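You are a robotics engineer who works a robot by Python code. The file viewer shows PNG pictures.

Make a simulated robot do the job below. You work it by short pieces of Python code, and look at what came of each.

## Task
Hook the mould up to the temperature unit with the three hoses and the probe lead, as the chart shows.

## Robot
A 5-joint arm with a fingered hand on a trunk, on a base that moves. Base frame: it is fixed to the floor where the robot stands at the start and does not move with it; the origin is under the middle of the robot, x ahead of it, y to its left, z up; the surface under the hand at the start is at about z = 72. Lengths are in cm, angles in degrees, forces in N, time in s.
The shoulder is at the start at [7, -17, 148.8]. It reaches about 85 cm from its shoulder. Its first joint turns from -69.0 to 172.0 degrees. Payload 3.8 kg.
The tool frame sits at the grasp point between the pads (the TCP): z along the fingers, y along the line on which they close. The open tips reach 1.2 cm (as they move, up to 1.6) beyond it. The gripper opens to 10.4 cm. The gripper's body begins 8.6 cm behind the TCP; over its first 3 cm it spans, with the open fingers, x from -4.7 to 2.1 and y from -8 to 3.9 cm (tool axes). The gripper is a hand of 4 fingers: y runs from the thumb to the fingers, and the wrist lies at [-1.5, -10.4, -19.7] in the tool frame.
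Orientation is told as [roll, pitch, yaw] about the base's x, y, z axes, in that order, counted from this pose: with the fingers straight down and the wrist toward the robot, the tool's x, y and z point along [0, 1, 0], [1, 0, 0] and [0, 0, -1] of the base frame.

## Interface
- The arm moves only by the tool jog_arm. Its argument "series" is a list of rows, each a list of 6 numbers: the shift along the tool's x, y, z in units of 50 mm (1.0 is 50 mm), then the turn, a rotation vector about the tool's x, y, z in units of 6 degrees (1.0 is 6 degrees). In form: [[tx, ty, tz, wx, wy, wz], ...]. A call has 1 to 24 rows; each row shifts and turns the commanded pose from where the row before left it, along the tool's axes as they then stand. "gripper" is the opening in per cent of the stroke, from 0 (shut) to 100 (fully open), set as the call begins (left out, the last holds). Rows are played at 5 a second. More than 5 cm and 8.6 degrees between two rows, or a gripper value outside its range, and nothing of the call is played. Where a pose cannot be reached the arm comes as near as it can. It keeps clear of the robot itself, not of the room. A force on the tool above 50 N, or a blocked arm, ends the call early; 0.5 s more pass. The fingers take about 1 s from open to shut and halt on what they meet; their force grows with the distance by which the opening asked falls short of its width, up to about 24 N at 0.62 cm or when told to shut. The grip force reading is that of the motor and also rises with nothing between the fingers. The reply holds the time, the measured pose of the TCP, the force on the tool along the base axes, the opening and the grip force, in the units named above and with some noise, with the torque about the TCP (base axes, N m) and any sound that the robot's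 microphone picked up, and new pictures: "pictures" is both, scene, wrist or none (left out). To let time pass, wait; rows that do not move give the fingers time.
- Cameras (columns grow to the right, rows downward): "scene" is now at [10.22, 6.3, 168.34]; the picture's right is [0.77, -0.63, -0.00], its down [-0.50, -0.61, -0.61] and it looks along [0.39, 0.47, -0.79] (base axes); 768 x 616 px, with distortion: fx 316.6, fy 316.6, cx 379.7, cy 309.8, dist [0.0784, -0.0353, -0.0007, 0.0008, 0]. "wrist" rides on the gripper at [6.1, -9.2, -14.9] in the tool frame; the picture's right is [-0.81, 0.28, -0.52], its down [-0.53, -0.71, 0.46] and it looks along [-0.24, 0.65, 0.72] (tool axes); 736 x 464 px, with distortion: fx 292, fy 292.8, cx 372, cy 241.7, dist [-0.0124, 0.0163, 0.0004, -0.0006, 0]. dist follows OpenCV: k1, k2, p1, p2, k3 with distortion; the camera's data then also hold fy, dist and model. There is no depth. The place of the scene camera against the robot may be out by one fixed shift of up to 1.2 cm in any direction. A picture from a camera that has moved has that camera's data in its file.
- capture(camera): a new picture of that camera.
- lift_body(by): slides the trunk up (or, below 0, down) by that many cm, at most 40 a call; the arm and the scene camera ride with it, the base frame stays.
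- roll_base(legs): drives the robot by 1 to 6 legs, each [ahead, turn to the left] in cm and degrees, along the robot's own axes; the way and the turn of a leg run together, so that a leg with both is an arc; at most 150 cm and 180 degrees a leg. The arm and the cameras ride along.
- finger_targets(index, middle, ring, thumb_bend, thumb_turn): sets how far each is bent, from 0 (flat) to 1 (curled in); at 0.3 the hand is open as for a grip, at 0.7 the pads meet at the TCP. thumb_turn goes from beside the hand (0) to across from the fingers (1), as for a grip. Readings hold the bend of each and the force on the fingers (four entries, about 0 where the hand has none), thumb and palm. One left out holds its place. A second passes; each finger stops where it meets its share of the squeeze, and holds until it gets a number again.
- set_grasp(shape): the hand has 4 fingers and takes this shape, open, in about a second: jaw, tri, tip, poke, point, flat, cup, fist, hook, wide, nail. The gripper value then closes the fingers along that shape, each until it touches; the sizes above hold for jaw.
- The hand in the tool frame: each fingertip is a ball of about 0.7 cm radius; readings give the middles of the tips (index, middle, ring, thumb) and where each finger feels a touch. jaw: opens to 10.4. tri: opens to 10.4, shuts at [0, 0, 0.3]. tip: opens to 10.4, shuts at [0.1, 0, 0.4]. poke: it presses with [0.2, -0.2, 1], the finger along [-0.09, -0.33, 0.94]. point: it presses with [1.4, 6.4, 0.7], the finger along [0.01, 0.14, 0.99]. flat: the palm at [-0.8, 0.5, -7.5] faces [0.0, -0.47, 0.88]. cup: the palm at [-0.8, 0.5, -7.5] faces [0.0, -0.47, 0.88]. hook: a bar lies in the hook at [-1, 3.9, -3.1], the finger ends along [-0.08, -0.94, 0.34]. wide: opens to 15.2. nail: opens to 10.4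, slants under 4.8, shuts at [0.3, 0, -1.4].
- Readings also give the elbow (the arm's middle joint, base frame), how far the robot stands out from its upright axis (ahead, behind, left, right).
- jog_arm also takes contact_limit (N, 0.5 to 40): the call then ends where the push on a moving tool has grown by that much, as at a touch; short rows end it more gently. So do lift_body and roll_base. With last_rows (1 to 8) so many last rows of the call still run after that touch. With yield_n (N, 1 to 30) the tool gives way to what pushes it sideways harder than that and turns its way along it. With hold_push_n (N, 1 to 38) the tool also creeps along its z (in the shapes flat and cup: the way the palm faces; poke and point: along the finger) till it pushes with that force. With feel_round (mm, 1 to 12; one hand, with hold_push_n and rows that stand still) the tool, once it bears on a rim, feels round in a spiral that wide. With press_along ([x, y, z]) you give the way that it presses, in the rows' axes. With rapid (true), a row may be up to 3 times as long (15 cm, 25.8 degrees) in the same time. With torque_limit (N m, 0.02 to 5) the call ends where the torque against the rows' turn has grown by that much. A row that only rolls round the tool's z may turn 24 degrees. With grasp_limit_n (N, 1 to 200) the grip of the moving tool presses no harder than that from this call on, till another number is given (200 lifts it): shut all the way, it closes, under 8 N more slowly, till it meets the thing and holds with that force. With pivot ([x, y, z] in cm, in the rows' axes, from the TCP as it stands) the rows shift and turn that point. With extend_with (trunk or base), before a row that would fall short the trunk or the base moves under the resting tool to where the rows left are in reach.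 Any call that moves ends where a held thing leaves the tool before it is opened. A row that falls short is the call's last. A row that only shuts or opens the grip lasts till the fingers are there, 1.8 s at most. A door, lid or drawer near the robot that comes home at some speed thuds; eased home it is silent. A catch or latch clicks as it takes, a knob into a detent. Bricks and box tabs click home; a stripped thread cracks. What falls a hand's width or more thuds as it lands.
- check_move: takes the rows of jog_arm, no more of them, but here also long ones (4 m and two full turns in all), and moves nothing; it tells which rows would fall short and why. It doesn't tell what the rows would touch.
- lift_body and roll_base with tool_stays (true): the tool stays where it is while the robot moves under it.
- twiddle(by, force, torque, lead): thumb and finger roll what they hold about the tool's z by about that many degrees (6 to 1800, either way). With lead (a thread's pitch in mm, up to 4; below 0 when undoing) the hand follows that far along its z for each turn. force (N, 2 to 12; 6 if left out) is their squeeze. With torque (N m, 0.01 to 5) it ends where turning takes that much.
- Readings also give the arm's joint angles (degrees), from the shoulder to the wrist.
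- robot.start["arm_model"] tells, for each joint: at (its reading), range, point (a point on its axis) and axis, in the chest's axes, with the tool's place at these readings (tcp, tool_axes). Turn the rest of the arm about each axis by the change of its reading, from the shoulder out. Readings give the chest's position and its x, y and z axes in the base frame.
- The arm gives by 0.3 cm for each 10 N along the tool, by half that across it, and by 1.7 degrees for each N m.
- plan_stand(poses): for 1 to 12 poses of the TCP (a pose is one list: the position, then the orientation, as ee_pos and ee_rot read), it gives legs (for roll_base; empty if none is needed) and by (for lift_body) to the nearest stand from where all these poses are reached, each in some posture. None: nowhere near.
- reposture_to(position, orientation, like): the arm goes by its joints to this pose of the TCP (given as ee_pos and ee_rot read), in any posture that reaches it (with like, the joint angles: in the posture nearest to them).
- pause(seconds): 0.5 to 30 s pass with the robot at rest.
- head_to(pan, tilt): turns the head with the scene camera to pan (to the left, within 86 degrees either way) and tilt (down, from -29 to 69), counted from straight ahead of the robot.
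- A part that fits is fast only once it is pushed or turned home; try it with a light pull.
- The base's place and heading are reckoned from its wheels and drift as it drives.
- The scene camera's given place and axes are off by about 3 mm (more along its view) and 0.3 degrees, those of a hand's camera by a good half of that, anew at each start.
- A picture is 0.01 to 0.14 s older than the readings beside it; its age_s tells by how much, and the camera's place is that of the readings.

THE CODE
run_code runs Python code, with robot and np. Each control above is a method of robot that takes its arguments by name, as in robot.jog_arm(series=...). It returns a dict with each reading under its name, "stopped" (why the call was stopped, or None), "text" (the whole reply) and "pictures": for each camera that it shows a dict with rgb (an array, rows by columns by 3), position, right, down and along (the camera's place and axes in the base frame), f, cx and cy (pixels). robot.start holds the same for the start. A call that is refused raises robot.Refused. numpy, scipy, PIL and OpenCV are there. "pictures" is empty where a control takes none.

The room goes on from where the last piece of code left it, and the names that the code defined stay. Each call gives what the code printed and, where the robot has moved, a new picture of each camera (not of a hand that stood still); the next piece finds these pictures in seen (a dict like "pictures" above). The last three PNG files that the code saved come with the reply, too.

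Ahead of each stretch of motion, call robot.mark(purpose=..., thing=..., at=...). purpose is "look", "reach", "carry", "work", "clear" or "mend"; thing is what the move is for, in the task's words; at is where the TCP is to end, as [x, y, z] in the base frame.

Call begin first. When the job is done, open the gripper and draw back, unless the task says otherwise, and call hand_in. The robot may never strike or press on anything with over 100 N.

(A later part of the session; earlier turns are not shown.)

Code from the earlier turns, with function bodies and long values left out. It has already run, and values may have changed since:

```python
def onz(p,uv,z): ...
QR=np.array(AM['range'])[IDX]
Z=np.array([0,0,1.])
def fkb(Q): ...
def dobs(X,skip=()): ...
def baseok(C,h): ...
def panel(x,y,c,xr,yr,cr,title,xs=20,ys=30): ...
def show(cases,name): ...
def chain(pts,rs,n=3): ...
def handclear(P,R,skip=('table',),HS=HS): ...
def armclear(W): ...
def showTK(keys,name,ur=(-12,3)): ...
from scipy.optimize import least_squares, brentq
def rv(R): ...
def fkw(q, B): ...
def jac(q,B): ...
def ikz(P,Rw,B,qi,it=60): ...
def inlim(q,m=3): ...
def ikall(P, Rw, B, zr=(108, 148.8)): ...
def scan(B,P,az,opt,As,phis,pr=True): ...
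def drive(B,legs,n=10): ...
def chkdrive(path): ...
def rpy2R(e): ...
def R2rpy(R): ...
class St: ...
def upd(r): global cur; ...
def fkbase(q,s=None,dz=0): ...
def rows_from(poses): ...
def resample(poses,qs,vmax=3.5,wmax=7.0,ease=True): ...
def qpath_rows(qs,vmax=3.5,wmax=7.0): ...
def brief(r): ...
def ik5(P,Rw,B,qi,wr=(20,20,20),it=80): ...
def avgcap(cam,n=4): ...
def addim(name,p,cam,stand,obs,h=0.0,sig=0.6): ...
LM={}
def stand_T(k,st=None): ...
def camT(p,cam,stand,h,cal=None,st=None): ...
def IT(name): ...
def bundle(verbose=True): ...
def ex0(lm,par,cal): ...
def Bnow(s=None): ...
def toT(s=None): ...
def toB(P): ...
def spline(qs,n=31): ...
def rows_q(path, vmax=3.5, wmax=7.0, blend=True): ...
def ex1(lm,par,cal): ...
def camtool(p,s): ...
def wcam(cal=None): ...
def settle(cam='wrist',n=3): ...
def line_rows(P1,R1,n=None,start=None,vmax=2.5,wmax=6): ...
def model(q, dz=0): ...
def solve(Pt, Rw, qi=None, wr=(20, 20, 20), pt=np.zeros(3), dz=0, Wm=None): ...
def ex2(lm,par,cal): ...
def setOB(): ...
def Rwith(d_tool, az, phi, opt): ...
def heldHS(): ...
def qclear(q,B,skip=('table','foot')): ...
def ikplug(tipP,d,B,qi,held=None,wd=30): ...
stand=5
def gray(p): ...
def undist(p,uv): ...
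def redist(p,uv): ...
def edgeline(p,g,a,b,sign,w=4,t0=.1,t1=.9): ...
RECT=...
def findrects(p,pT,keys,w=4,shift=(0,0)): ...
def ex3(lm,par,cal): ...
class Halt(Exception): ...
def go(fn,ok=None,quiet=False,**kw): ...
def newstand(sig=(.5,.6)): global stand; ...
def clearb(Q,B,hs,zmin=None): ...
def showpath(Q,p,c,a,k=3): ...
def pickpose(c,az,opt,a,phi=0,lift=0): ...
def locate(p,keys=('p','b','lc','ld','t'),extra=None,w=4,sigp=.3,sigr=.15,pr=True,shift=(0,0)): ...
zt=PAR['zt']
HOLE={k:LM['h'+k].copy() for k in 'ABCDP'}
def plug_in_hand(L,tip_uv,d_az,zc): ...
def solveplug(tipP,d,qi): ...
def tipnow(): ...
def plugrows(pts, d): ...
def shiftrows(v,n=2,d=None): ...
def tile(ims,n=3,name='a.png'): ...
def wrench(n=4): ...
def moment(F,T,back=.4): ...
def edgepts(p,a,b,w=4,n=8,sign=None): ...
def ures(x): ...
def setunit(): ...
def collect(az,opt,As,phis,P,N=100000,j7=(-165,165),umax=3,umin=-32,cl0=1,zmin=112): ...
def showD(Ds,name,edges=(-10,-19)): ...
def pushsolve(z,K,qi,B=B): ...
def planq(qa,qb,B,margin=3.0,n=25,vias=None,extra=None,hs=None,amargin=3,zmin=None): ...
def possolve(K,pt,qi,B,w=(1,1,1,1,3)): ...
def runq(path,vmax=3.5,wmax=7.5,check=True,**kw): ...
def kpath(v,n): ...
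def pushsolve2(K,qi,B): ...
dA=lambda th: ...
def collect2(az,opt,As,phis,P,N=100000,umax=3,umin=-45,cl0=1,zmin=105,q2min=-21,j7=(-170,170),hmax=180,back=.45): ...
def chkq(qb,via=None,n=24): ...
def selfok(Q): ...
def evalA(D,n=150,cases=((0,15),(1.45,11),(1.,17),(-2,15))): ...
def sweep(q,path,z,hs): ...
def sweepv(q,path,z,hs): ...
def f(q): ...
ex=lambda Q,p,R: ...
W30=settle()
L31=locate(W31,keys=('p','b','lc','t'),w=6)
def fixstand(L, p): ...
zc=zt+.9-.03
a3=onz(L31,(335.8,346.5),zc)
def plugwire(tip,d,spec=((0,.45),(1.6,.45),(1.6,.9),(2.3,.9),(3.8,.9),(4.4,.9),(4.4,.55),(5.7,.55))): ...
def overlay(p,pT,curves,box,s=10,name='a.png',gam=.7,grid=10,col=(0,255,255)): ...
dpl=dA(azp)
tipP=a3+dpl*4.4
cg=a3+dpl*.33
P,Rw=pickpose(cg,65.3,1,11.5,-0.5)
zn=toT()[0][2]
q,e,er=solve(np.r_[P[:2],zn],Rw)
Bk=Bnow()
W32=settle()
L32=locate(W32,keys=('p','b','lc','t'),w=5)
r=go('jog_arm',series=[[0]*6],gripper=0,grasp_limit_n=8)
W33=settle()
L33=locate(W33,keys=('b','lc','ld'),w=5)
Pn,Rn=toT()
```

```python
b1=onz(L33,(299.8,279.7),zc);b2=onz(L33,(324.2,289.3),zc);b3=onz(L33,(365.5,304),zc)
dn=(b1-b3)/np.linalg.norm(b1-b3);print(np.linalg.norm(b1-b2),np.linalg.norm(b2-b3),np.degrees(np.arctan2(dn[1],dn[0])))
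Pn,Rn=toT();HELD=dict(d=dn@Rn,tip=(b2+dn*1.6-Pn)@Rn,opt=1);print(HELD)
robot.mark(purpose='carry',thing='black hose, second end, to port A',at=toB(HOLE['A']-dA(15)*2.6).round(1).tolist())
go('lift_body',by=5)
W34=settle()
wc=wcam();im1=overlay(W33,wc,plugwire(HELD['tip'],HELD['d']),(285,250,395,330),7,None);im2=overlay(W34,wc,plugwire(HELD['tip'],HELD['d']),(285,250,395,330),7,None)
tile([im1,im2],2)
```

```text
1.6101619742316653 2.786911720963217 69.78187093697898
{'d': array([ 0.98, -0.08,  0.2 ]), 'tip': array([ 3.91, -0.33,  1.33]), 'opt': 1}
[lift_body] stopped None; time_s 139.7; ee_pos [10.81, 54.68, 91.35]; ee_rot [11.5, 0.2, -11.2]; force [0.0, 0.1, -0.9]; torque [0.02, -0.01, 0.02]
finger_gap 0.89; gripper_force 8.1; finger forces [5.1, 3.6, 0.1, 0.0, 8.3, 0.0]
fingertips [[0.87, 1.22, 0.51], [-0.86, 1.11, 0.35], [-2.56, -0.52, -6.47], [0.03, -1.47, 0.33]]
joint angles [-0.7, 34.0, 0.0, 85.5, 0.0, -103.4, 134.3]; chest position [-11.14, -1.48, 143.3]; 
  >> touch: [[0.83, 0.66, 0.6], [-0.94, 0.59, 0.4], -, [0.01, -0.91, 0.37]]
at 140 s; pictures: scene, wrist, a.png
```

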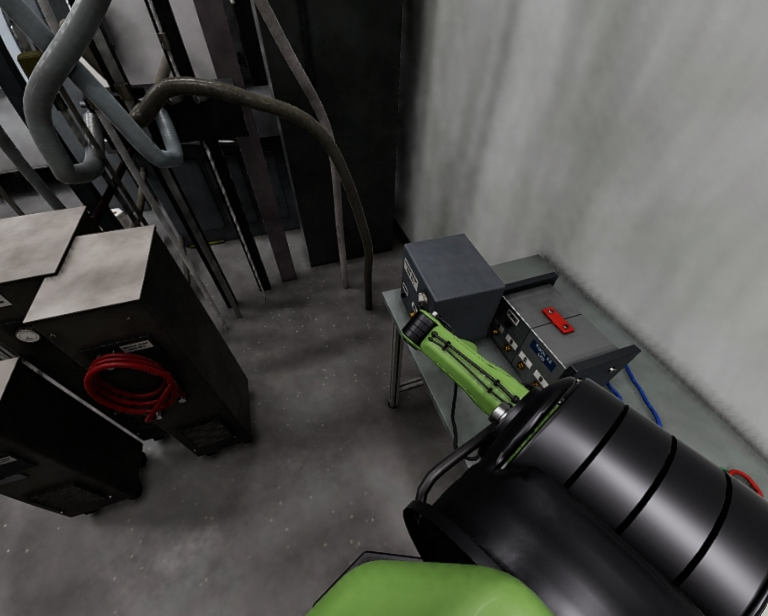

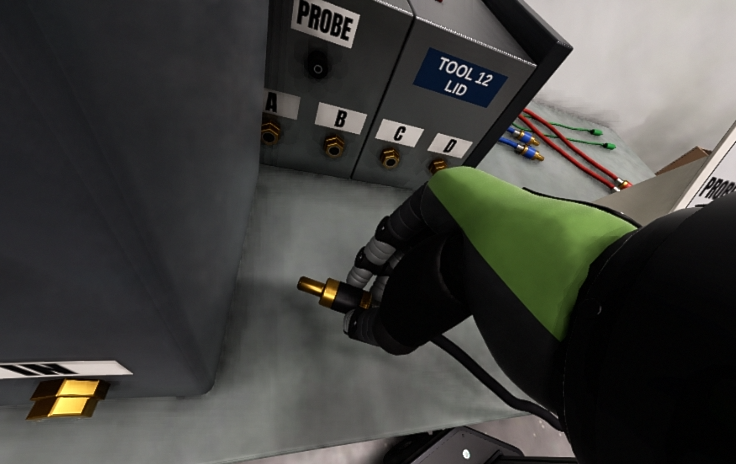

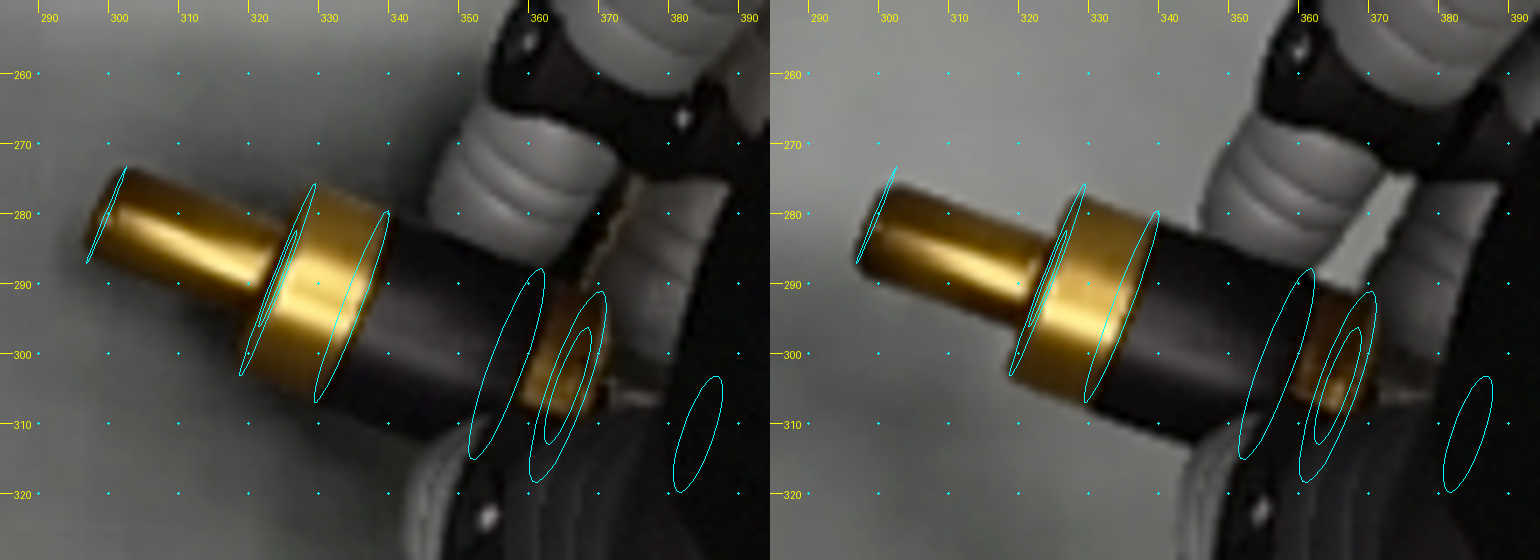

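```python
HELD['d']=np.array([.975,-.10,.2]);HELD['d']/=np.linalg.norm(HELD['d']);HELD['tip']=np.array([3.9,-.43,1.33])
B=Bnow();print(B)
for h in (43,45,47):
    for z in (119,122,125):
        BA=[B[0],B[1],z,h];o=[ikplug(HOLE['A']+dA(th)*dep,dA(th),BA,[48,-14,48,-78,146]) for dep,th in ((0,15),(1.45,11),(1.,17),(-2,15),(-5,18))]
        if max(x[1] for x in o)<.02: print(h,z,o[0][0].round(0),np.round([x[0][1] for x in o],1),np.round([x[2] for x in o],1),round(armclear(np.array([fkw(x[0],BA)[2] for x in o])).min(),1))
for qb in ([55,-17,50,-85,143],[55,-20,50,-85,143],[52,-20,60,-90,143],[48,-18,70,-95,143],[40,-14,80,-95,143]):
    print(qb,chkq(qb)[:120].replace('\n',' | '))
```

```text
[-11.27   1.61 143.3  110.75]
43 119 [ 59. -19.  45. -88. 145.] [-18.7 -18.2 -17.9 -20.1 -21.8] [55.6 55.9 52.1 59.  61.2] 4.9
43 122 [ 58. -18.  41. -83. 145.] [-18.3 -17.8 -17.6 -19.6 -21.3] [55.5 55.7 51.8 58.9 61. ] 5.0
45 119 [ 58. -17.  48. -90. 146.] [-16.9 -16.3 -16.  -18.2 -20. ] [54.8 55.2 51.8 57.8 60. ] 4.9
45 122 [ 57. -17.  44. -86. 145.] [-16.5 -16.  -15.8 -17.9 -19.5] [54.8 55.1 51.8 57.8 59.8] 5.1
45 125 [ 56. -16.  39. -80. 145.] [-16.2 -15.7 -15.5 -17.4 -19. ] [54.5 54.6 51.1 57.5 59.5] 5.2
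47 119 [ 57. -15.  50. -92. 146.] [-15.  -14.5 -14.2 -16.4 -18.1] [53.8 54.3 51.2 56.6 58.6] 4.6
47 122 [ 56. -15.  47. -88. 146.] [-14.7 -14.2 -13.9 -16.  -17.7] [53.8 54.3 51.2 56.6 58.5] 5.2
47 125 [ 55. -14.  42. -82. 145.] [-14.4 -13.9 -13.6 -15.7 -17.3] [53.7 54.  50.9 56.4 58.2] 5.3
[55, -17, 50, -85, 143] every row is in reach | fingertips at the last pose, as now bent (base frame): [[-56.8, 56.1, 112.1], [-57.0, 54.3, 112.1]
[55, -20, 50, -85, 143] would fall short: row 24 (row 24: the arm would meet the robot's body; short by 0.3 cm and 0.0 degrees; the last pose is
[52, -20, 60, -90, 143] would fall short: row 24 (row 24: the arm would meet the robot's body; short by 1.6 cm and 1.0 degrees; no clear posture
[48, -18, 70, -95, 143] every row is in reach | fingertips at the last pose, as now bent (base frame): [[-54.6, 54.3, 115.8], [-54.8, 52.5, 115.8]
[40, -14, 80, -95, 143] every row is in reach | fingertips at the last pose, as now bent (base frame): [[-49.1, 56.2, 112.9], [-49.4, 54.4, 112.8]
at 140 s; pictures: scene, wrist
```

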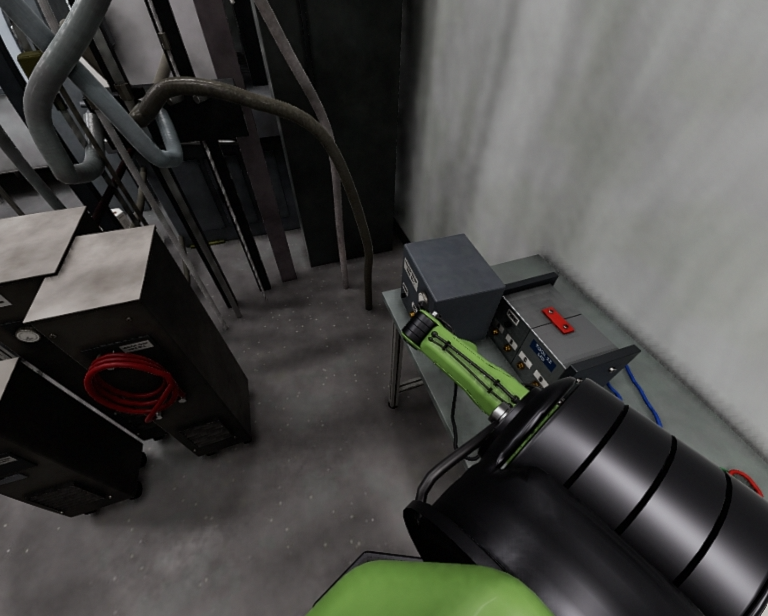

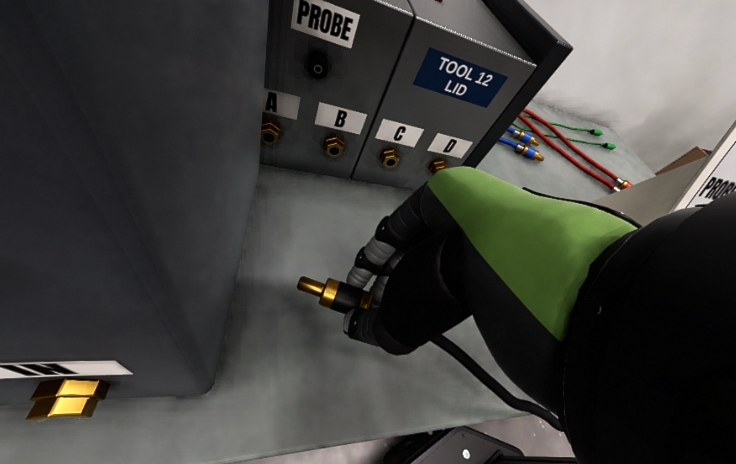

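```python
for u,v in ((-11.3,1.6),(-11,-2),(-10.8,-4),(-9,-2),(-8,-3.5)):
    best=None
    for h in np.arange(42,56,1.):
        for z in (118,121,124,127):
            BA=[u,v,z,h];o=[ikplug(HOLE['A']+dA(th)*dep,dA(th),BA,[52,-14,45,-80,146]) for dep,th in ((0,15),(1.45,11),(1.,17),(-2,15))]
            if max(x[1] for x in o)>.02: continue
            Qs=np.array([x[0] for x in o]);cl=armclear(np.array([fkw(x,BA)[2] for x in Qs])).min()
            if Qs[:,1].min()>-18 and Qs[:,2].min()>30 and cl>3.5 and (best is None or o[1][2]>best[0]): best=(round(o[1][2],1),round(o[0][2],1),h,z,Qs[0].round(0),round(cl,1))
    print(u,v,best)
```

```text
-11.3 1.6 (55.1, 54.8, 45.0, 121, array([ 57., -17.,  45., -87., 145.]), 5.1)
-11 -2 None
-10.8 -4 None
-9 -2 (54.6, 54.2, 50.0, 118, array([ 61., -15.,  44., -89., 150.]), 3.6)
-8 -3.5 (53.1, 52.6, 55.0, 121, array([ 59., -11.,  43., -87., 151.]), 4.0)
at 140 s; pictures: none, as the robot has not moved
```

```python
for u,v in ((-8,2),(-6,0),(-4,-1),(-3,1),(-1,-2)):
    best=None
    for h in np.arange(44,60,1.):
        for z in (121,125,129,133):
            BA=[u,v,z,h];o=[ikplug(HOLE['A']+dA(th)*dep,dA(th),BA,[52,-14,45,-80,146]) for dep,th in ((0,15),(1.45,11),(1.,17),(-2,15))]
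            if max(x[1] for x in o)>.02: continue
            Qs=np.array([x[0] for x in o]);cl=armclear(np.array([fkw(x,BA)[2] for x in Qs])).min()
            if (Qs[:,1]>np.maximum(-18,-17.5-(Qs[:,0]-50)*.3)).all() and Qs[:,2].min()>30 and cl>3.5 and (best is None or o[1][2]>best[0]): best=(round(o[1][2],1),round(o[0][2],1),h,z,Qs[0].round(0),round(cl,1))
    print(u,v,best)
```

```text
-8 2 (56.4, 55.6, 51.0, 125, array([ 46., -13.,  60., -90., 147.]), 4.1)
-6 0 (56.6, 55.8, 54.0, 129, array([ 44., -12.,  55., -82., 149.]), 4.8)
-4 -1 (58.1, 57.0, 56.0, 129, array([ 42., -12.,  58., -82., 150.]), 3.6)
-3 1 (56.8, 55.9, 58.0, 133, array([ 36., -10.,  62., -81., 150.]), 4.2)
-1 -2 None
at 140 s; pictures: none, as the robot has not moved
```

```python
h1=[onz(L31,uv,zt+.4) for uv in ((352,356),(400,380),(470,420),(520,435),(545,435),(550,412))]
p30=camT(W30,'wrist',stand,0);h2=[onz(p30,uv,z_) for uv,z_ in (((468,40),89.4),((467,100),86.5),((490,138),85.5),((500,178),85.5))]
hp=np.array(h1+h2[::-1]);print(hp.round(1),np.linalg.norm(np.diff(hp,axis=0),axis=1).sum())
B=Bnow();hs=heldHS();Dend=np.array([34,39.7,89.5]);hA=45.;zA=121.5
BA=np.array([B[0],B[1],zA,hA]);qpre,e,ph=ikplug(HOLE['A']-dA(21)*6+[0,0,.5],dA(24),BA,[52,-14,45,-80,146]);print(qpre,e,ph,qclear(qpre,BA))
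def turnpath(h0,h1): return np.array([[B[0],B[1],h] for h in np.linspace(h0,h1,9)])
def f(x,show=False):
    qa,qb,hm=x[:5],x[5:10],x[10]
    c1,a1=sweepv(qa,turnpath(B[3],hm),B[2],hs);c2_,a2=sweepv(qb,turnpath(hm,hA),B[2],hs)
    c3,a3_=sweepv(qb,turnpath(hA,hA)[:1],zA,hs)
    ps=np.array([fkw(cur.q,B)[0],fkw(qa,B)[0],fkw(qa,[B[0],B[1],B[2],hm])[0],fkw(qb,[B[0],B[1],B[2],hm])[0],fkw(qb,[B[0],B[1],B[2],hA])[0],fkw(qb,BA)[0],fkw(qpre,BA)[0]])
    dh=np.linalg.norm(ps-Dend,axis=1)
    if show: print(qa.round(0),qb.round(0),hm,'\n',ps.round(1),dh.round(0),c1.min(),a1.min(),c2_.min(),a2.min(),c3,a3_)
    return np.r_[(qa-cur.q)*.12,(qb-qa)*.12,(qpre-qb)*.12,np.diff(ps,axis=0).ravel()*.15,4*np.clip(4-np.r_[c1,c2_,c3,a1,a2,a3_],0,None),3*np.clip(dh-33,0,None),3*np.clip(93-ps[1:6,2],0,None),3*max(0,-12-qb[1])]
x=least_squares(f,np.r_[5,20,95,-103,136,40,-2,75,-95,142,78]).x;f(x,True);XA=x
```

```text
[[22.9 49.4 85.5]
 [20.8 45.3 85.5]
 [17.4 39.3 85.5]
 [15.9 34.5 85.5]
 [15.6 31.6 85.5]
 [17.3 30.  85.5]
 [22.5 31.7 85.5]
 [27.4 33.5 85.5]
 [30.8 37.4 86.5]
 [35.9 39.4 89.4]] 43.97965228185221
[ 44.9  -19.39  67.5  -97.87 135.63] 3.6561248525522197e-14 57.26692089694408 (2.6, 6.8)
[ -4.  22. 113. -95. 139.] [  7. -13. 127. -92. 138.] 72.22025940927698 
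 [[ 23.4  51.   91.4]
 [  3.7  54.7  97.7]
 [ 33.5  33.8  97.7]
 [ 12.3  50.7 114.9]
 [ 32.1  34.5 114.9]
 [ 32.1  34.5  93.1]
 [ 30.6  53.5  90.3]] [16. 35. 10. 35. 26.  7. 14.] 2.828740036449067 8.66341276556615 6.3609913880098325 16.202201073476708 [0.04] [4.39]
at 140 s; pictures: none, as the robot has not moved
```

```python
qpre,e,ph=ikplug(HOLE['A']-dA(24)*5.5+[0,0,.3],dA(26),BA,[52,-14,45,-80,146]);print(qpre.round(1),e,ph,qclear(qpre,BA))
def f(x,show=False):
    qa,qb,hm=x[:5],x[5:10],x[10]
    c1,a1=sweepv(qa,turnpath(B[3],hm),B[2],hs);c2_,a2=sweepv(qb,turnpath(hm,hA),B[2],hs)
    ps=np.array([fkw(cur.q,B)[0],fkw(qa,B)[0],fkw(qa,[B[0],B[1],B[2],hm])[0],fkw(qb,[B[0],B[1],B[2],hm])[0],fkw(qb,[B[0],B[1],B[2],hA])[0],fkw(qpre,[B[0],B[1],B[2],hA])[0]])
    dh=np.linalg.norm(ps-Dend,axis=1)
    if show: print(qa.round(0),qb.round(0),hm,'\n',ps.round(1),dh.round(0),c1.min(),a1.min(),c2_.min(),a2.min())
    return np.r_[(qa-cur.q)*.12,(qb-qa)*.12,(qpre-qb)*.12,np.diff(ps,axis=0).ravel()*.15,6*np.clip(3.5-np.r_[c1,c2_,a1,a2],0,None),3*np.clip(dh-33,0,None),3*np.clip(94-ps[1:5,2],0,None),3*max(0,-10.5-(qb[0]-30)*.3-qb[1])]
x=least_squares(f,np.r_[5,20,95,-103,136,30,-5,85,-95,142,78]).x;f(x,True);XA=x
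print(chkq(x[5:10],via=x[:5])[:150]);print(chkq(qpre,via=x[5:10])[:150])
Q1,p,c,a=planq(cur.q,x[:5],B,margin=3);showpath(Q1,p,c,a,4)
Q2,p,c,a=planq(x[:5],x[5:10],[B[0],B[1],B[2],x[10]],margin=3);showpath(Q2,p,c,a,4)
Q3,p,c,a=planq(x[5:10],qpre,[B[0],B[1],B[2],hA],margin=3);showpath(Q3,p,c,a,4)
print([qclear(qpre,[B[0],B[1],z,hA]) for z in np.arange(143,121,-3)])
```

```text
[ 46.5 -18.6  64.9 -98.3 133.6] 1.5472877285044999e-10 55.47339158218139 (2.7, 6.4)
[  10.   19.   96. -115.  133.] [  24.   -6.   84. -108.  133.] 78.64060281926258 
 [[ 23.4  51.   91.4]
 [  4.9  54.2  95.4]
 [ 30.3  37.5  95.4]
 [  8.2  53.3  97.7]
 [ 33.6  33.9  97.7]
 [ 31.3  53.3 111.9]] [16. 33.  7. 30. 10. 26.] 3.4748908801001956 8.941584805016326 3.4884338770320027 4.839375496152062
every row is in reach
fingertips at the last pose, as now bent (base frame): [[-33.9, 49.3, 96.4], [-34.1, 47.5, 96.7], [-31.0, 45.9, 103.1], [-35.9, 
would fall short: row 23, 24 (row 23: the arm would meet the robot's body; short by 2.2 cm and 2.0 degrees; no clear posture reaches the last pose fro
    [  -1.   34.   86. -103.  134.] [23.4 51.  91.4] hand 2.0 arm 7.2
    [  -0.   32.   89. -103.  134.] [20.3 51.9 91.7] hand 3.3 arm 9.0
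    [   1.   30.   91. -105.  134.] [17.2 52.5 92.3] hand 3.1 arm 10.7
    [   2.   27.   94. -105.  134.] [14.1 53.2 92.8] hand 4.9 arm 12.6
    [   1.   25.   97. -102.  133.] [11.  54.1 93.2] hand 7.0 arm 13.4
    [   3.   23.   98. -104.  133.] [ 8.  54.5 93.9] hand 8.6 arm 14.7
    [  10.   19.   96. -115.  133.] [ 4.9 54.2 95.4] hand 11.4 arm 17.7
    [  10.   19.   96. -115.  133.] [30.3 37.5 95.4] hand 3.5 arm 8.9
    [   7.   15.   99. -104.  133.] [27.  41.2 94.9] hand 3.2 arm 10.5
    [   9.   11.   99. -104.  133.] [23.5 43.9 95.2] hand 5.2 arm 12.3
    [  14.    6.   95. -108.  133.] [19.6 46.2 95.8] hand 8.7 arm 14.3
    [  17.    2.   92. -109.  133.] [15.8 48.7 96.4] hand 7.5 arm 13.3
    [  20.   -2.   89. -107.  133.] [12.1 51.2 96.8] hand 7.1 arm 12.6
    [  24.   -6.   84. -108.  133.] [ 8.2 53.3 97.7] hand 6.8 arm 12.5
    [  24.   -6.   84. -108.  133.] [33.6 33.9 97.7] hand 3.5 arm 4.8
    [  28.   -8.   81. -108.  133.] [33.3 37.3 99.9] hand 3.9 arm 7.2
    [  31.  -11.   79. -107.  133.] [ 33.   40.6 102.2] hand 4.2 arm 9.2
    [  35.  -13.   76. -105.  133.] [ 32.6  43.9 104.5] hand 5.2 arm 11.3
    [  39.  -15.   72. -104.  133.] [ 32.2  47.1 106.9] hand 7.0 arm 13.3
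    [  43.  -17.   69. -101.  133.] [ 31.8  50.2 109.4] hand 5.9 arm 15.2
    [ 47. -19.  65. -98. 134.] [ 31.3  53.3 111.9] hand 4.4 arm 17.2
[(4.2, 17.0), (2.7, 15.3), (2.7, 13.8), (2.7, 12.5), (2.7, 11.1), (2.7, 9.7), (2.7, 8.2), (2.7, 6.7)]
at 140 s; pictures: scene, wrist
```

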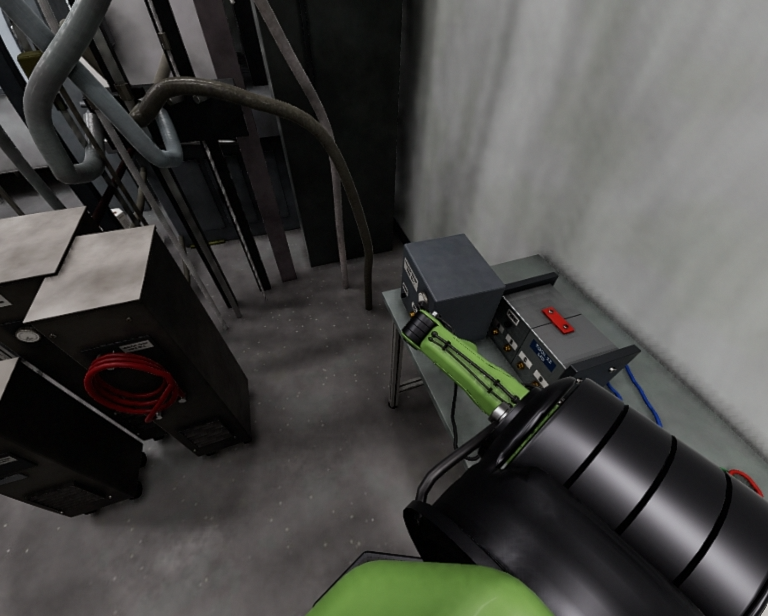

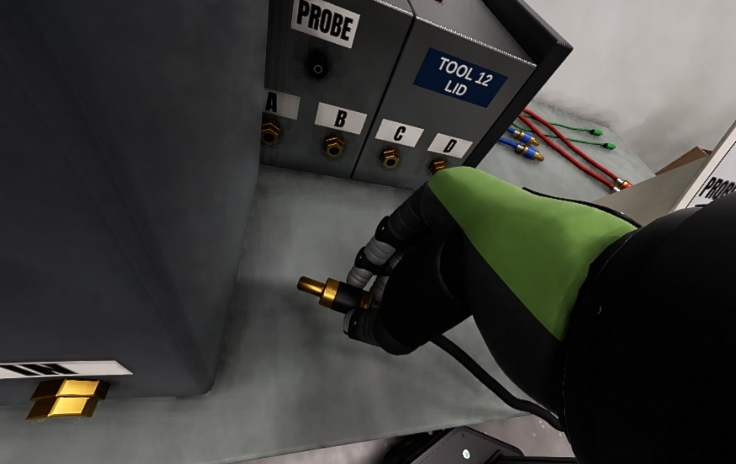

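```python
def ikplug2(tipP,d,B,qi,q2min,wd=30,held=None):
    held=held or HELD
    def f(q):
        p,R=fkw(q,B)[:2];return np.r_[10*(p+R@held['tip']-tipP),wd*(R@held['d']-d)]
    lo=QR[:,0]+3;lo[1]=q2min
    s=least_squares(f,np.clip(qi,lo+.01,QR[:,1]-3.01),bounds=(lo,QR[:,1]-3));R=fkw(s.x,B)[1];dd=R@held['d']
    return s.x,np.degrees([np.arctan2(dd[1],dd[0]),np.arcsin(dd[2])]).round(1)
qpre,ang=ikplug2(HOLE['A']-dA(24)*5+[0,0,.3],dA(20),BA,[52,-14,45,-80,146],-15.5);print(qpre.round(1),ang,qclear(qpre,BA))
lo=np.r_[QR[:,0]+7,QR[:,0]+7,60];hi=np.r_[QR[:,1]-7,QR[:,1]-7,100]
x=least_squares(f,np.clip(XA,lo+.1,hi-.1),bounds=(lo,hi)).x;f(x,True);XA=x
for qa_,qb_,h in ((cur.q,x[:5],B[3]),(x[:5],x[5:10],x[10]),(x[5:10],qpre,hA)):
    Q=spline([qa_,qb_],13);p,R,c,a=clearb(Q,[B[0],B[1],B[2],h],hs);print(c.round(1),a.min().round(1),p[:,2].round(0))
print(chkq(qpre,via=x[5:10])[:100])
for qb in ([57,-17,45,-87,145],[57,-18.5,45,-87,145],[54,-18,51,-91,144],[54,-17,51,-91,144],[50,-16.5,58,-94,142]): print(qb,chkq(qb,via=x[5:10])[:110].replace('\n',' | '))
```

```text
[  57.2  -15.5   47.9 -100.4  114.8] [45.1 -2. ] (1.8, 5.5)
[  10.   22.   94. -108.  129.] [  27.   -5.   75. -107.  122.] 78.58291293447772 
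 [[ 23.4  51.   91.4]
 [  6.4  56.9  95.6]
 [ 33.2  39.   95.6]
 [  8.7  53.4  96. ]
 [ 34.   33.7  96. ]
 [ 33.1  52.3 112. ]] [16. 33.  6. 29.  9. 26.] 3.4641012306089545 8.024265997129405 3.4531606173608567 3.5791355373688774
[2.  2.9 3.1 2.7 2.4 2.9 3.9 5.1 5.6 6.  6.7 7.5 8.5] 7.2 [91. 92. 92. 92. 92. 92. 93. 93. 94. 94. 94. 95. 96.]
[3.6 2.9 2.5 2.7 3.4 4.5 6.1 6.  5.1 4.2 3.6 3.7 4.8] 8.0 [96. 95. 95. 94. 94. 94. 94. 94. 94. 95. 95. 95. 96.]
[3.5 3.3 3.2 2.3 1.6 1.7 2.7 3.8 4.8 5.9 5.5 4.5 4.4] 3.6 [ 96.  97.  98.  99. 101. 102. 103. 105. 106. 107. 109. 110. 112.]
every row is in reach
fingertips at the last pose, as now bent (base frame): [[-52.7, 52.4, 110.8], 
[57, -17, 45, -87, 145] every row is in reach | fingertips at the last pose, as now bent (base frame): [[-56.1, 55.3, 110.6], [-56.3, 53
[57, -18.5, 45, -87, 145] every row is in reach | fingertips at the last pose, as now bent (base frame): [[-57.3, 53.8, 111.0], [-57.5, 52
[54, -18, 51, -91, 144] every row is in reach | fingertips at the last pose, as now bent (base frame): [[-55.9, 53.5, 110.8], [-56.0, 51
[54, -17, 51, -91, 144] every row is in reach | fingertips at the last pose, as now bent (base frame): [[-55.0, 54.4, 110.5], [-55.2, 52
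[50, -16.5, 58, -94, 142] every row is in reach | fingertips at the last pose, as now bent (base frame): [[-53.5, 54.0, 110.0], [-53.7, 52
at 140 s; pictures: scene, wrist
```

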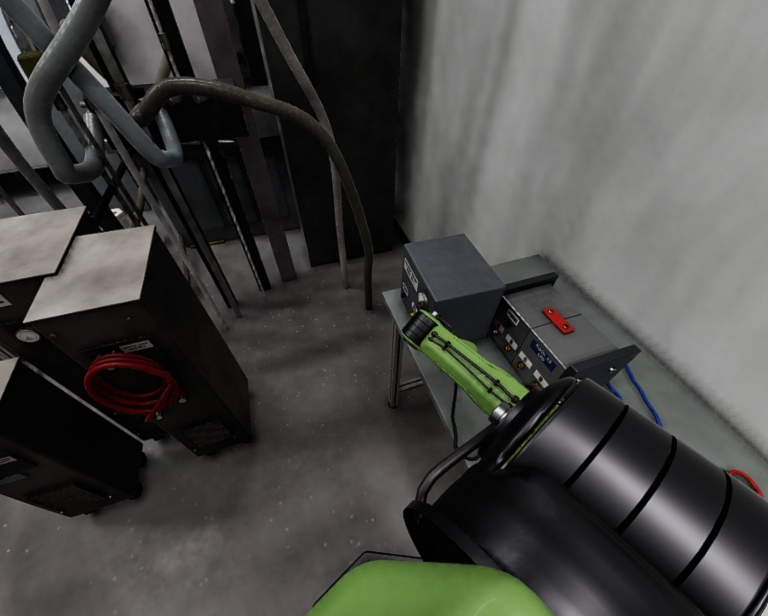

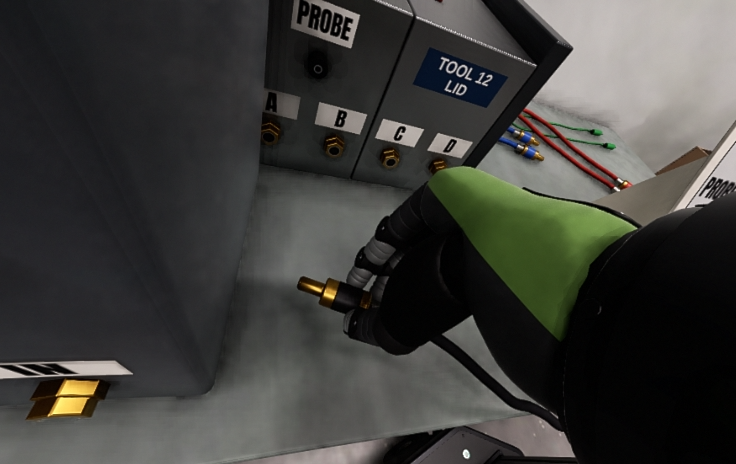

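```python
qpre,e,ph=ikplug(HOLE['A']+[-4.3,-3.4,.3],dA(18),BA,[52,-14,45,-80,146]);print(qpre.round(1),e,ph,qclear(qpre,BA),[qclear(qpre,[B[0],B[1],z,hA])[0] for z in np.arange(143,121,-3)])
x=least_squares(f,np.clip(XA,lo+.1,hi-.1),bounds=(lo,hi)).x;f(x,True);XA=x
for qa_,qb_,h in ((cur.q,x[:5],B[3]),(x[:5],x[5:10],x[10]),(x[5:10],qpre,hA)):
    Q=spline([qa_,qb_],13);p,R,c,a=clearb(Q,[B[0],B[1],B[2],h],hs);print(c.round(1),a.min().round(1),p[:,2].round(0))
print(chkq(qpre,via=x[5:10])[:100])
```

```text
[ 42.4 -18.7  71.5 -96.9 140.3] 4.34106687338514e-10 59.17403242451129 (2.7, 6.4) [4.9, 3.8, 3.8, 3.8, 3.8, 3.8, 3.8, 2.9]
[  10.   22.   94. -108.  129.] [  27.   -5.   75. -107.  122.] 78.58281883690798 
 [[ 23.4  51.   91.4]
 [  6.5  56.9  95.6]
 [ 33.2  39.   95.6]
 [  8.7  53.4  96. ]
 [ 34.   33.7  96. ]
 [ 31.7  52.6 111.8]] [16. 33.  6. 29.  9. 26.] 3.458152814246426 8.018188893550075 3.4281854264345535 3.538524325355487
[2.  2.9 3.1 2.7 2.4 2.9 3.9 5.1 5.6 6.  6.7 7.5 8.5] 7.2 [91. 92. 92. 92. 92. 92. 93. 93. 94. 94. 94. 95. 96.]
[3.5 2.9 2.5 2.7 3.3 4.5 6.1 6.1 5.1 4.3 3.6 3.7 4.8] 8.0 [96. 95. 95. 94. 94. 94. 94. 94. 94. 95. 95. 95. 96.]
[3.4 3.4 3.4 3.4 3.5 3.6 3.9 4.6 5.6 6.8 6.5 5.5 5.1] 3.5 [ 96.  97.  98.  99. 101. 102. 103. 104. 106. 107. 109. 110. 112.]
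would fall short: row 23, 24 (row 23: the arm would meet the robot's body; short by 2.7 cm and 3.0 d
at 140 s; pictures: scene, wrist
```

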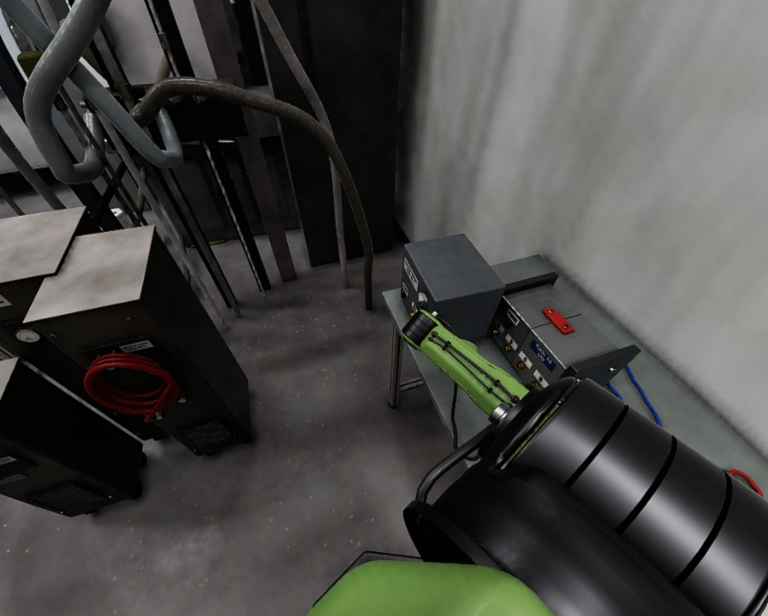

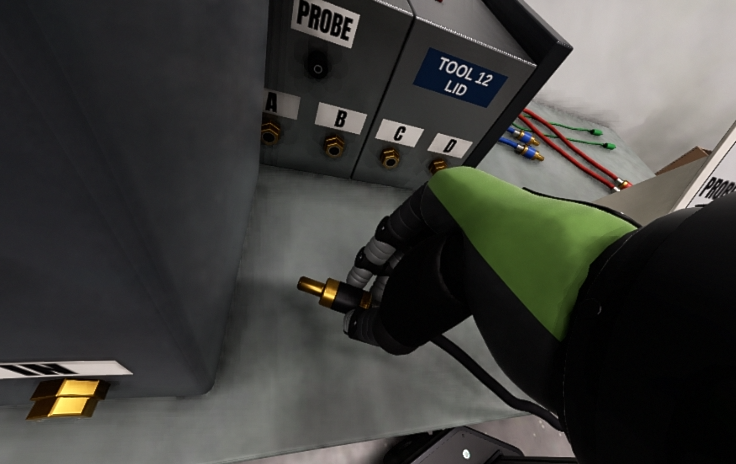

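```python
qfin,e,ph=ikplug(HOLE['A'],dA(15),BA,[52,-14,45,-80,146])
def g(q):
    p,R=fkw(q,BA)[:2];return np.r_[5*(p+R@HELD['tip']-(HOLE['A']+[-3.8,-2.6,.3])),.3*(q-qfin),5*max(0,-14.5-(q[0]-42)*.3-q[1])]
qpre=least_squares(g,qfin).x;R=fkw(qpre,BA)[1];dd=R@HELD['d'];print(qfin.round(1),qpre.round(1),np.degrees([np.arctan2(dd[1],dd[0]),np.arcsin(dd[2])]).round(1),[qclear(qpre,[B[0],B[1],z,hA])[0] for z in np.arange(143,121,-3)],qclear(qpre,BA))
print(chkq(qpre,via=x[5:10])[:100])
Q=spline([x[5:10],qpre],13);p,R,c,a=clearb(Q,[B[0],B[1],B[2],hA],hs);print(c.round(1),a.min().round(1),p[:,2].round(0))
```

```text
[ 56.8 -16.6  44.9 -86.3 145.2] [  58.4  -18.1   45.9 -100.5  146.3] [16.7 -8.6] [4.2, 2.8, 2.8, 2.8, 2.8, 2.8, 2.8, 2.8] (2.8, 6.9)
every row is in reach
fingertips at the last pose, as now bent (base frame): [[-53.8, 51.6, 111.2], 
[3.4 3.2 3.  2.9 2.6 2.8 3.  3.8 4.9 6.3 5.4 4.5 4.4] 3.5 [ 96.  97.  98.  99. 101. 102. 103. 105. 106. 108. 109. 111. 112.]
at 140 s; pictures: scene, wrist
```

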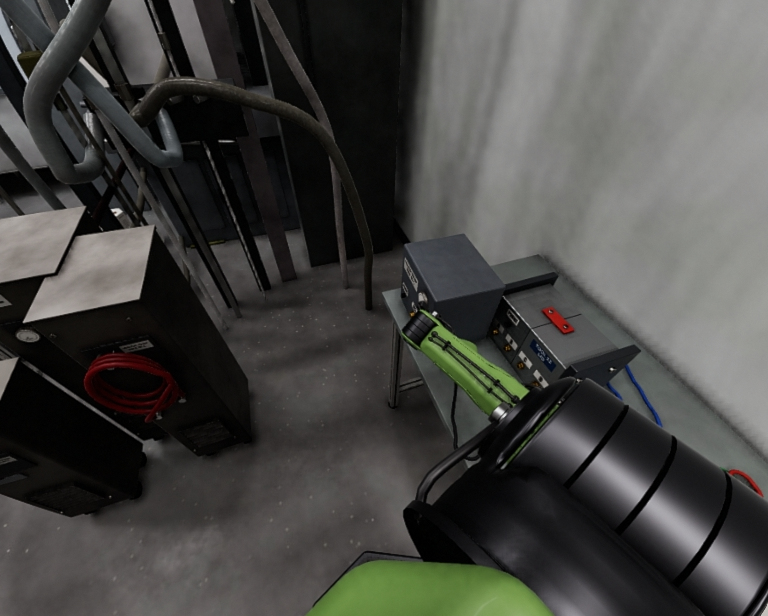

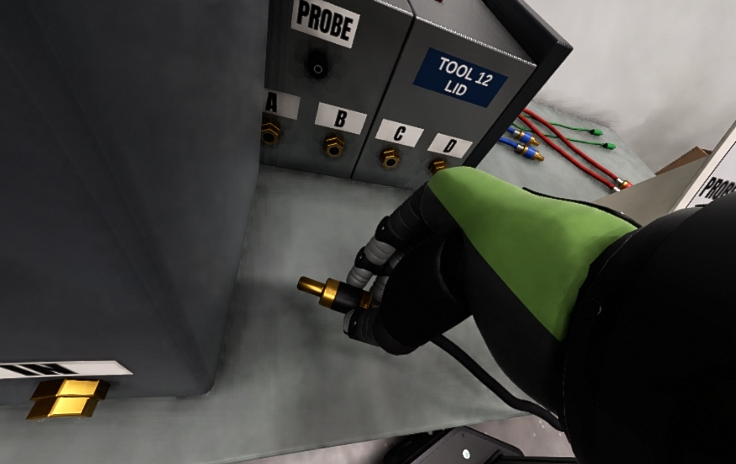

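```python
runq(spline([cur.q,x[:5]],13),vmax=3)
print(toT()[0])
go('roll_base',legs=[[0,float(x[10]-Bnow()[3])]]);newstand();print(Bnow(),toT()[0])
```

```text
rows 8
stopped None; time_s 141.7; ee_pos [-7.06, 56.53, 95.63]; ee_rot [11.5, 18.0, -3.2]; force [0.2, 0.1, -0.5]; torque [-0.01, 0.01, 0.02]
finger_gap 0.85; gripper_force 8.1; finger forces [5.0, 3.1, 0.0, 0.0, 7.7, 0.0]
fingertips [[0.86, 1.12, 0.38], [-0.86, 1.11, 0.35], [-2.58, -0.33, -6.46], [0.03, -1.47, 0.33]]
joint angles [10.0, 21.6, 0.0, 94.6, 0.0, -108.2, 128.7]; chest position [-11.16, -1.5, 143.29]; 
  >> touch: [[0.87, 0.63, 0.44], [-0.85, 0.58, 0.36], -, [0.07, -0.96, 0.46]]
  >> joints allow a turn about the tool's z of: [0.0, 0.0]
q err [-0.05  0.07  0.34 -0.3  -0.11]
[ 6.51 56.98 95.63]
[roll_base] stopped None; time_s 143.8; ee_pos [23.6, 45.26, 95.73]; ee_rot [11.6, 18.2, -35.8]; force [-0.5, 0.2, 0.0]; torque [-0.01, 0.02, 0.02]
finger_gap 0.82; gripper_force 8.8; finger forces [5.8, 2.0, 0.1, 0.0, 7.5, 0.0]
fingertips [[0.86, 1.12, 0.38], [-0.86, 1.11, 0.35], [-2.58, -0.33, -6.46], [0.03, -1.47, 0.33]]
joint angles [10.1, 21.6, 0.0, 94.5, 0.0, -108.2, 128.7]; chest position [-11.18, -1.48, 143.29]; 
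  >> touch: [[0.75, 0.74, 0.52], [-0.89, 0.49, 0.37], -, [0.01, -0.95, 0.51]]
[-11.31   1.62 143.29  78.03] [33.6  38.73 95.73]
at 144 s; pictures: scene, wrist
```

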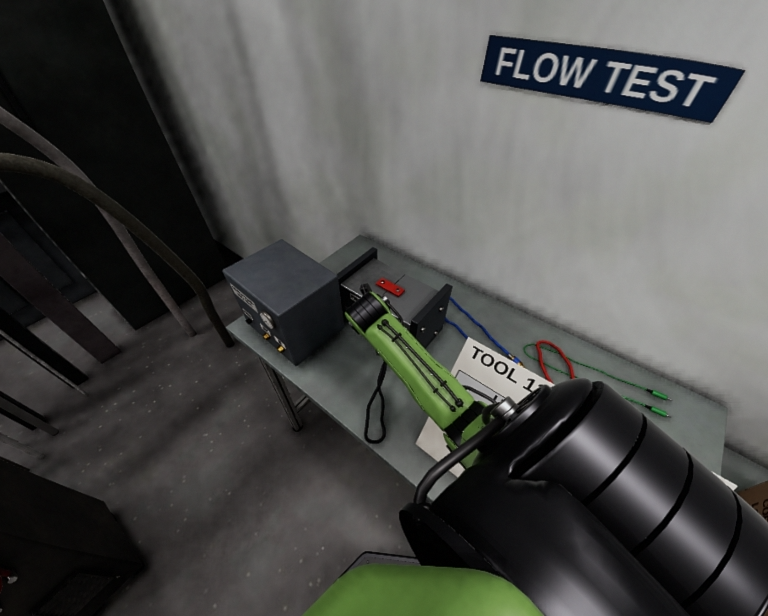

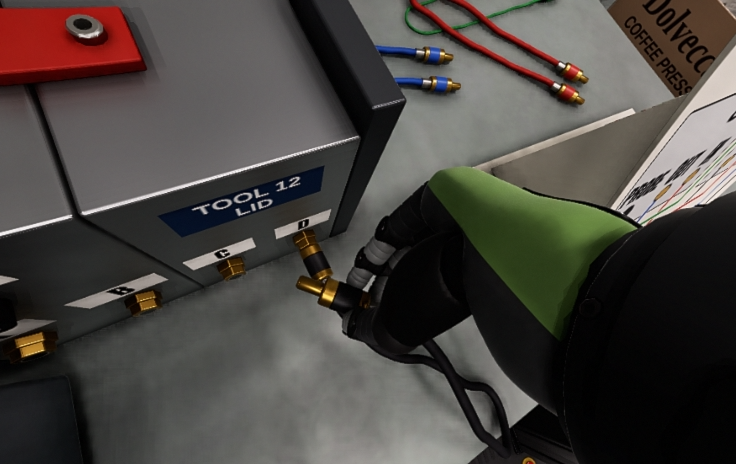

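```python
W35=settle();L35=locate(W35,keys=('b','lc','ld','t'),w=6);L35['rgb']=W35['rgb']
runq(spline([cur.q,x[5:10]],13),vmax=3.3)
go('roll_base',legs=[[0,float(hA+.3-Bnow()[3])]],quiet=True);newstand();print(Bnow(),toT()[0])
W36=settle();W36['stand']=stand
```

```text
locate 15 shift [-0.07  0.2   0.    0.02  0.04  0.12] rms 0.33 TCP [33.7  38.85 95.83]
rows 10
stopped None; time_s 146.8; ee_pos [-3.56, 53.5, 96.03]; ee_rot [-7.4, 38.1, -32.2]; force [0.9, 0.3, -0.4]; torque [0.01, 0.02, 0.03]
finger_gap 0.81; gripper_force 8.0; finger forces [5.4, 2.7, 0.0, 0.1, 7.5, 0.1]
fingertips [[0.86, 1.12, 0.38], [-0.86, 1.11, 0.35], [-2.58, -0.33, -6.46], [0.03, -1.47, 0.33]]
joint angles [27.1, -4.8, 0.0, 75.8, 0.0, -107.2, 121.8]; chest position [-11.15, -1.51, 143.29]; 
  >> touch: [[0.74, 0.64, 0.49], [-0.86, 0.57, 0.38], -, [-0.02, -0.99, 0.49]]
  >> joints allow a turn about the tool's z of: [0.0, 0.0]
q err [-0.25 -0.02  0.47  0.11  0.02]
[-11.3    1.59 143.29  44.56] [34.3  33.35 95.84]
at 149 s; pictures: scene, wrist
```

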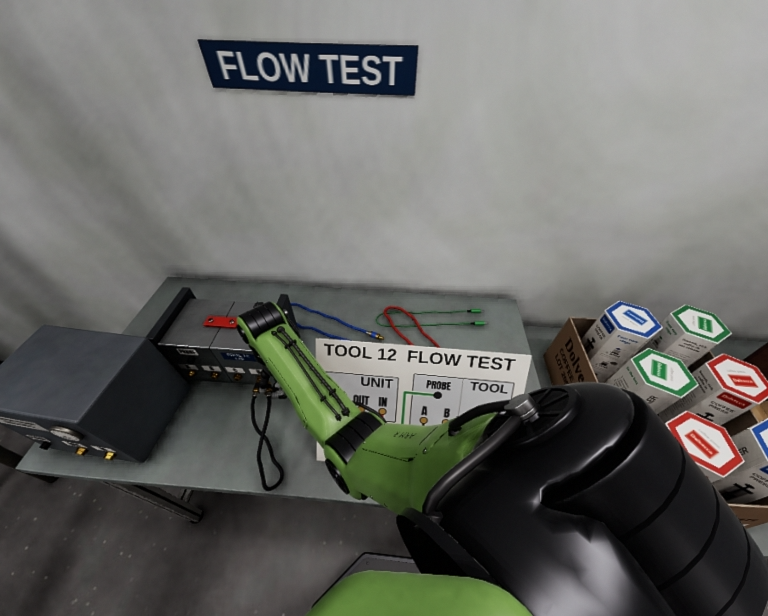

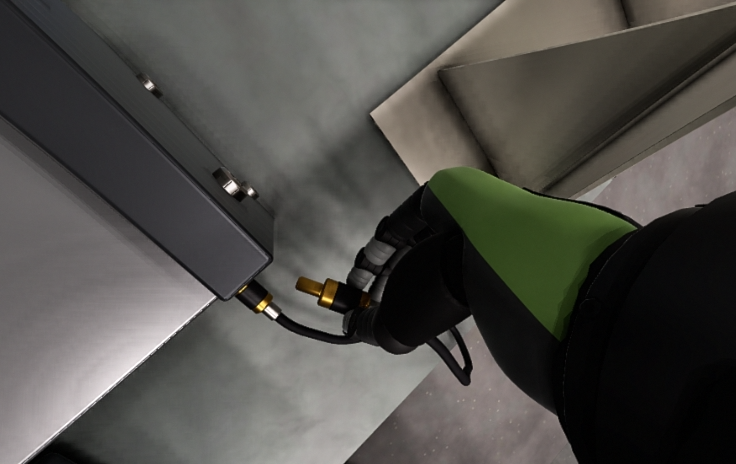

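```python
B=Bnow();BA=np.array([B[0],B[1],121.5,B[3]]);qfin,e,ph=ikplug(HOLE['A'],dA(15),BA,[52,-14,45,-80,146])
qpre=least_squares(g,qfin).x;print(qfin.round(1),qpre.round(1),ph)
Q,p,c,a=planq(cur.q,qpre,B,margin=3.2);showpath(Q,p,c,a,4)
assert c.min()>2.4
runq(Q,vmax=3.3)
print(toT()[0],[qclear(cur.q,[B[0],B[1],z,B[3]]) for z in np.arange(143,121,-3)])
go('lift_body',by=-(Bnow()[2]-121.5))
r=robot.head_to(pan=0,tilt=40);upd(r)
W37=settle();print(toT()[0],tipnow())
```

```text
[ 57.1 -17.   43.9 -85.7 145.1] [ 58.9 -18.5  44.7 -99.9 146.3] 54.91980010898769
    [  27.   -5.   76. -107.  122.] [34.1 33.3 96. ] hand 3.1 arm 3.3
    [  32.   -7.   71. -108.  126.] [34.  37.  98.5] hand 3.5 arm 5.9
    [  38.  -10.   66. -108.  130.] [ 33.8  40.5 101.2] hand 3.4 arm 8.7
    [  43.  -12.   61. -107.  134.] [ 33.5  44.  103.9] hand 4.0 arm 11.4
    [  48.  -14.   56. -106.  138.] [ 33.2  47.3 106.7] hand 5.7 arm 14.1
    [  54.  -16.   50. -103.  142.] [ 32.8  50.6 109.5] hand 5.8 arm 16.6
    [  59.  -18.   45. -100.  146.] [ 32.3  53.8 112.5] hand 4.4 arm 18.3
rows 9
stopped None; time_s 151.3; ee_pos [18.78, 59.49, 112.27]; ee_rot [-7.1, 46.6, -76.9]; force [0.9, 0.0, -0.8]; torque [0.03, -0.04, 0.02]
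finger_gap 0.81; gripper_force 7.7; finger forces [5.4, 2.7, 0.1, 0.0, 7.5, 0.0]
fingertips [[0.86, 1.12, 0.38], [-0.86, 1.11, 0.35], [-2.58, -0.33, -6.46], [0.03, -1.47, 0.33]]
joint angles [58.8, -18.5, 0.0, 44.8, 0.0, -99.6, 146.2]; chest position [-11.15, -1.51, 143.29]; 
  >> touch: [[0.84, 0.61, 0.45], [-0.94, 0.55, 0.49], -, [0.05, -1.06, 0.51]]
  >> joints allow a turn about the tool's z of: [0.0, 0.0]
q err [-0.15 -0.01  0.06  0.29 -0.06]
[ 32.31  53.7  112.27] [(4.1, 18.1), (2.7, 16.3), (2.7, 14.7), (2.7, 13.2), (2.7, 11.7), (2.7, 10.2), (2.7, 8.7), (2.7, 7.2)]
[lift_body] stopped None; time_s 154.9; ee_pos [18.66, 59.6, 90.54]; ee_rot [-7.1, 46.6, -76.9]; force [0.0, -1.3, 0.1]; torque [0.0, -0.01, 0.02]
finger_gap 0.78; gripper_force 8.4; finger forces [5.4, 2.5, 0.1, 0.1, 7.6, 0.1]
fingertips [[0.86, 1.12, 0.38], [-0.93, 0.92, 0.41], [-2.58, -0.33, -6.46], [0.16, -1.51, 0.44]]
joint angles [58.6, -18.6, 0.0, 45.0, 0.0, -99.6, 146.1]; chest position [-11.15, -1.49, 121.51]; 
  >> touch: [[0.94, 0.55, 0.54], [-0.98, 0.61, 0.38], -, [0.18, -0.99, 0.49]]
[32.47 54.05 90.64] (array([36.19, 55.62, 89.71]), array([ 0.95,  0.29, -0.15]))
at 156 s; pictures: scene, wrist
```

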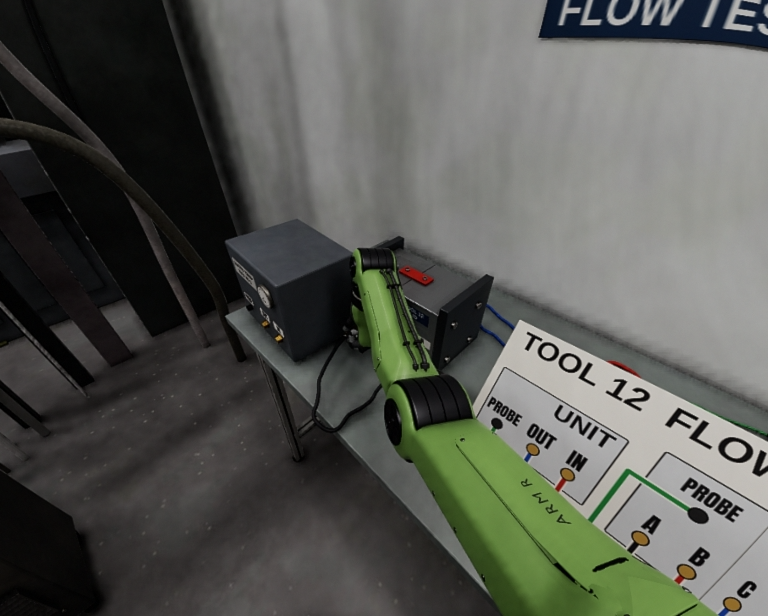

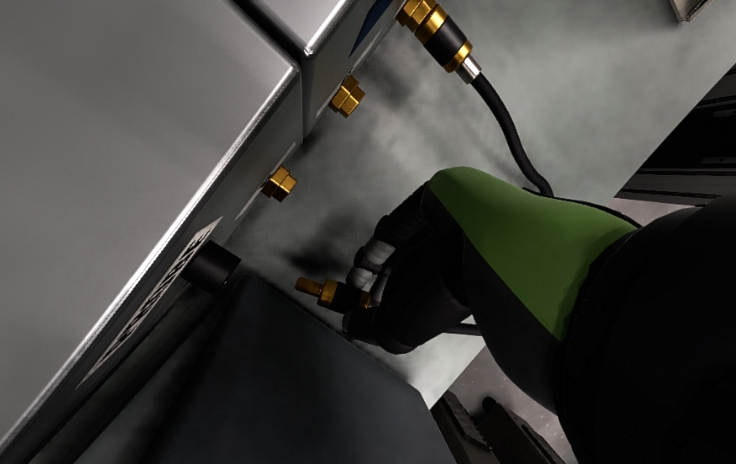

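```python
pT=camT(W37,'wrist',stand,0);print(pT['position'])
def circ(c,d,r,n=25,ph=0):
    e1=np.cross(d,Z);e1/=np.linalg.norm(e1);e2=np.cross(e1,d);t=np.linspace(0,2*np.pi,n)+np.radians(ph);return np.array(c)+r*(np.outer(np.cos(t),e1)+np.outer(np.sin(t),e2))
ux=np.array([1.,0,0])
cv=[circ(HOLE[k],ux,.95) for k in 'ABCD']+[circ(HOLE['P'],ux,.9),circ(HOLE['P']+[1.1,0,0],ux,.9)]
cv+=[np.array([LM[n] for n in RECT[k][0]]+[LM[RECT[k][0][0]]]) for k in RECT]
cv+=[np.array([[38.71,58.23,86],[38.71,58.23,107]])]
overlay(W37,pT,cv,(160,140,340,310),7,'a.png',gam=.55)
overlay(W37,pT,cv+plugwire(HOLE['D']+[1.6,0,0],ux),(310,0,500,130),7,'b.png',gam=.7)
overlay(W37,wcam(),plugwire(HELD['tip'],HELD['d']),(285,250,395,330),11,'c.png',gam=.5)
```

```text
[ 40.17  49.82 106.94]
at 156 s; pictures: a.png, b.png, c.png
```

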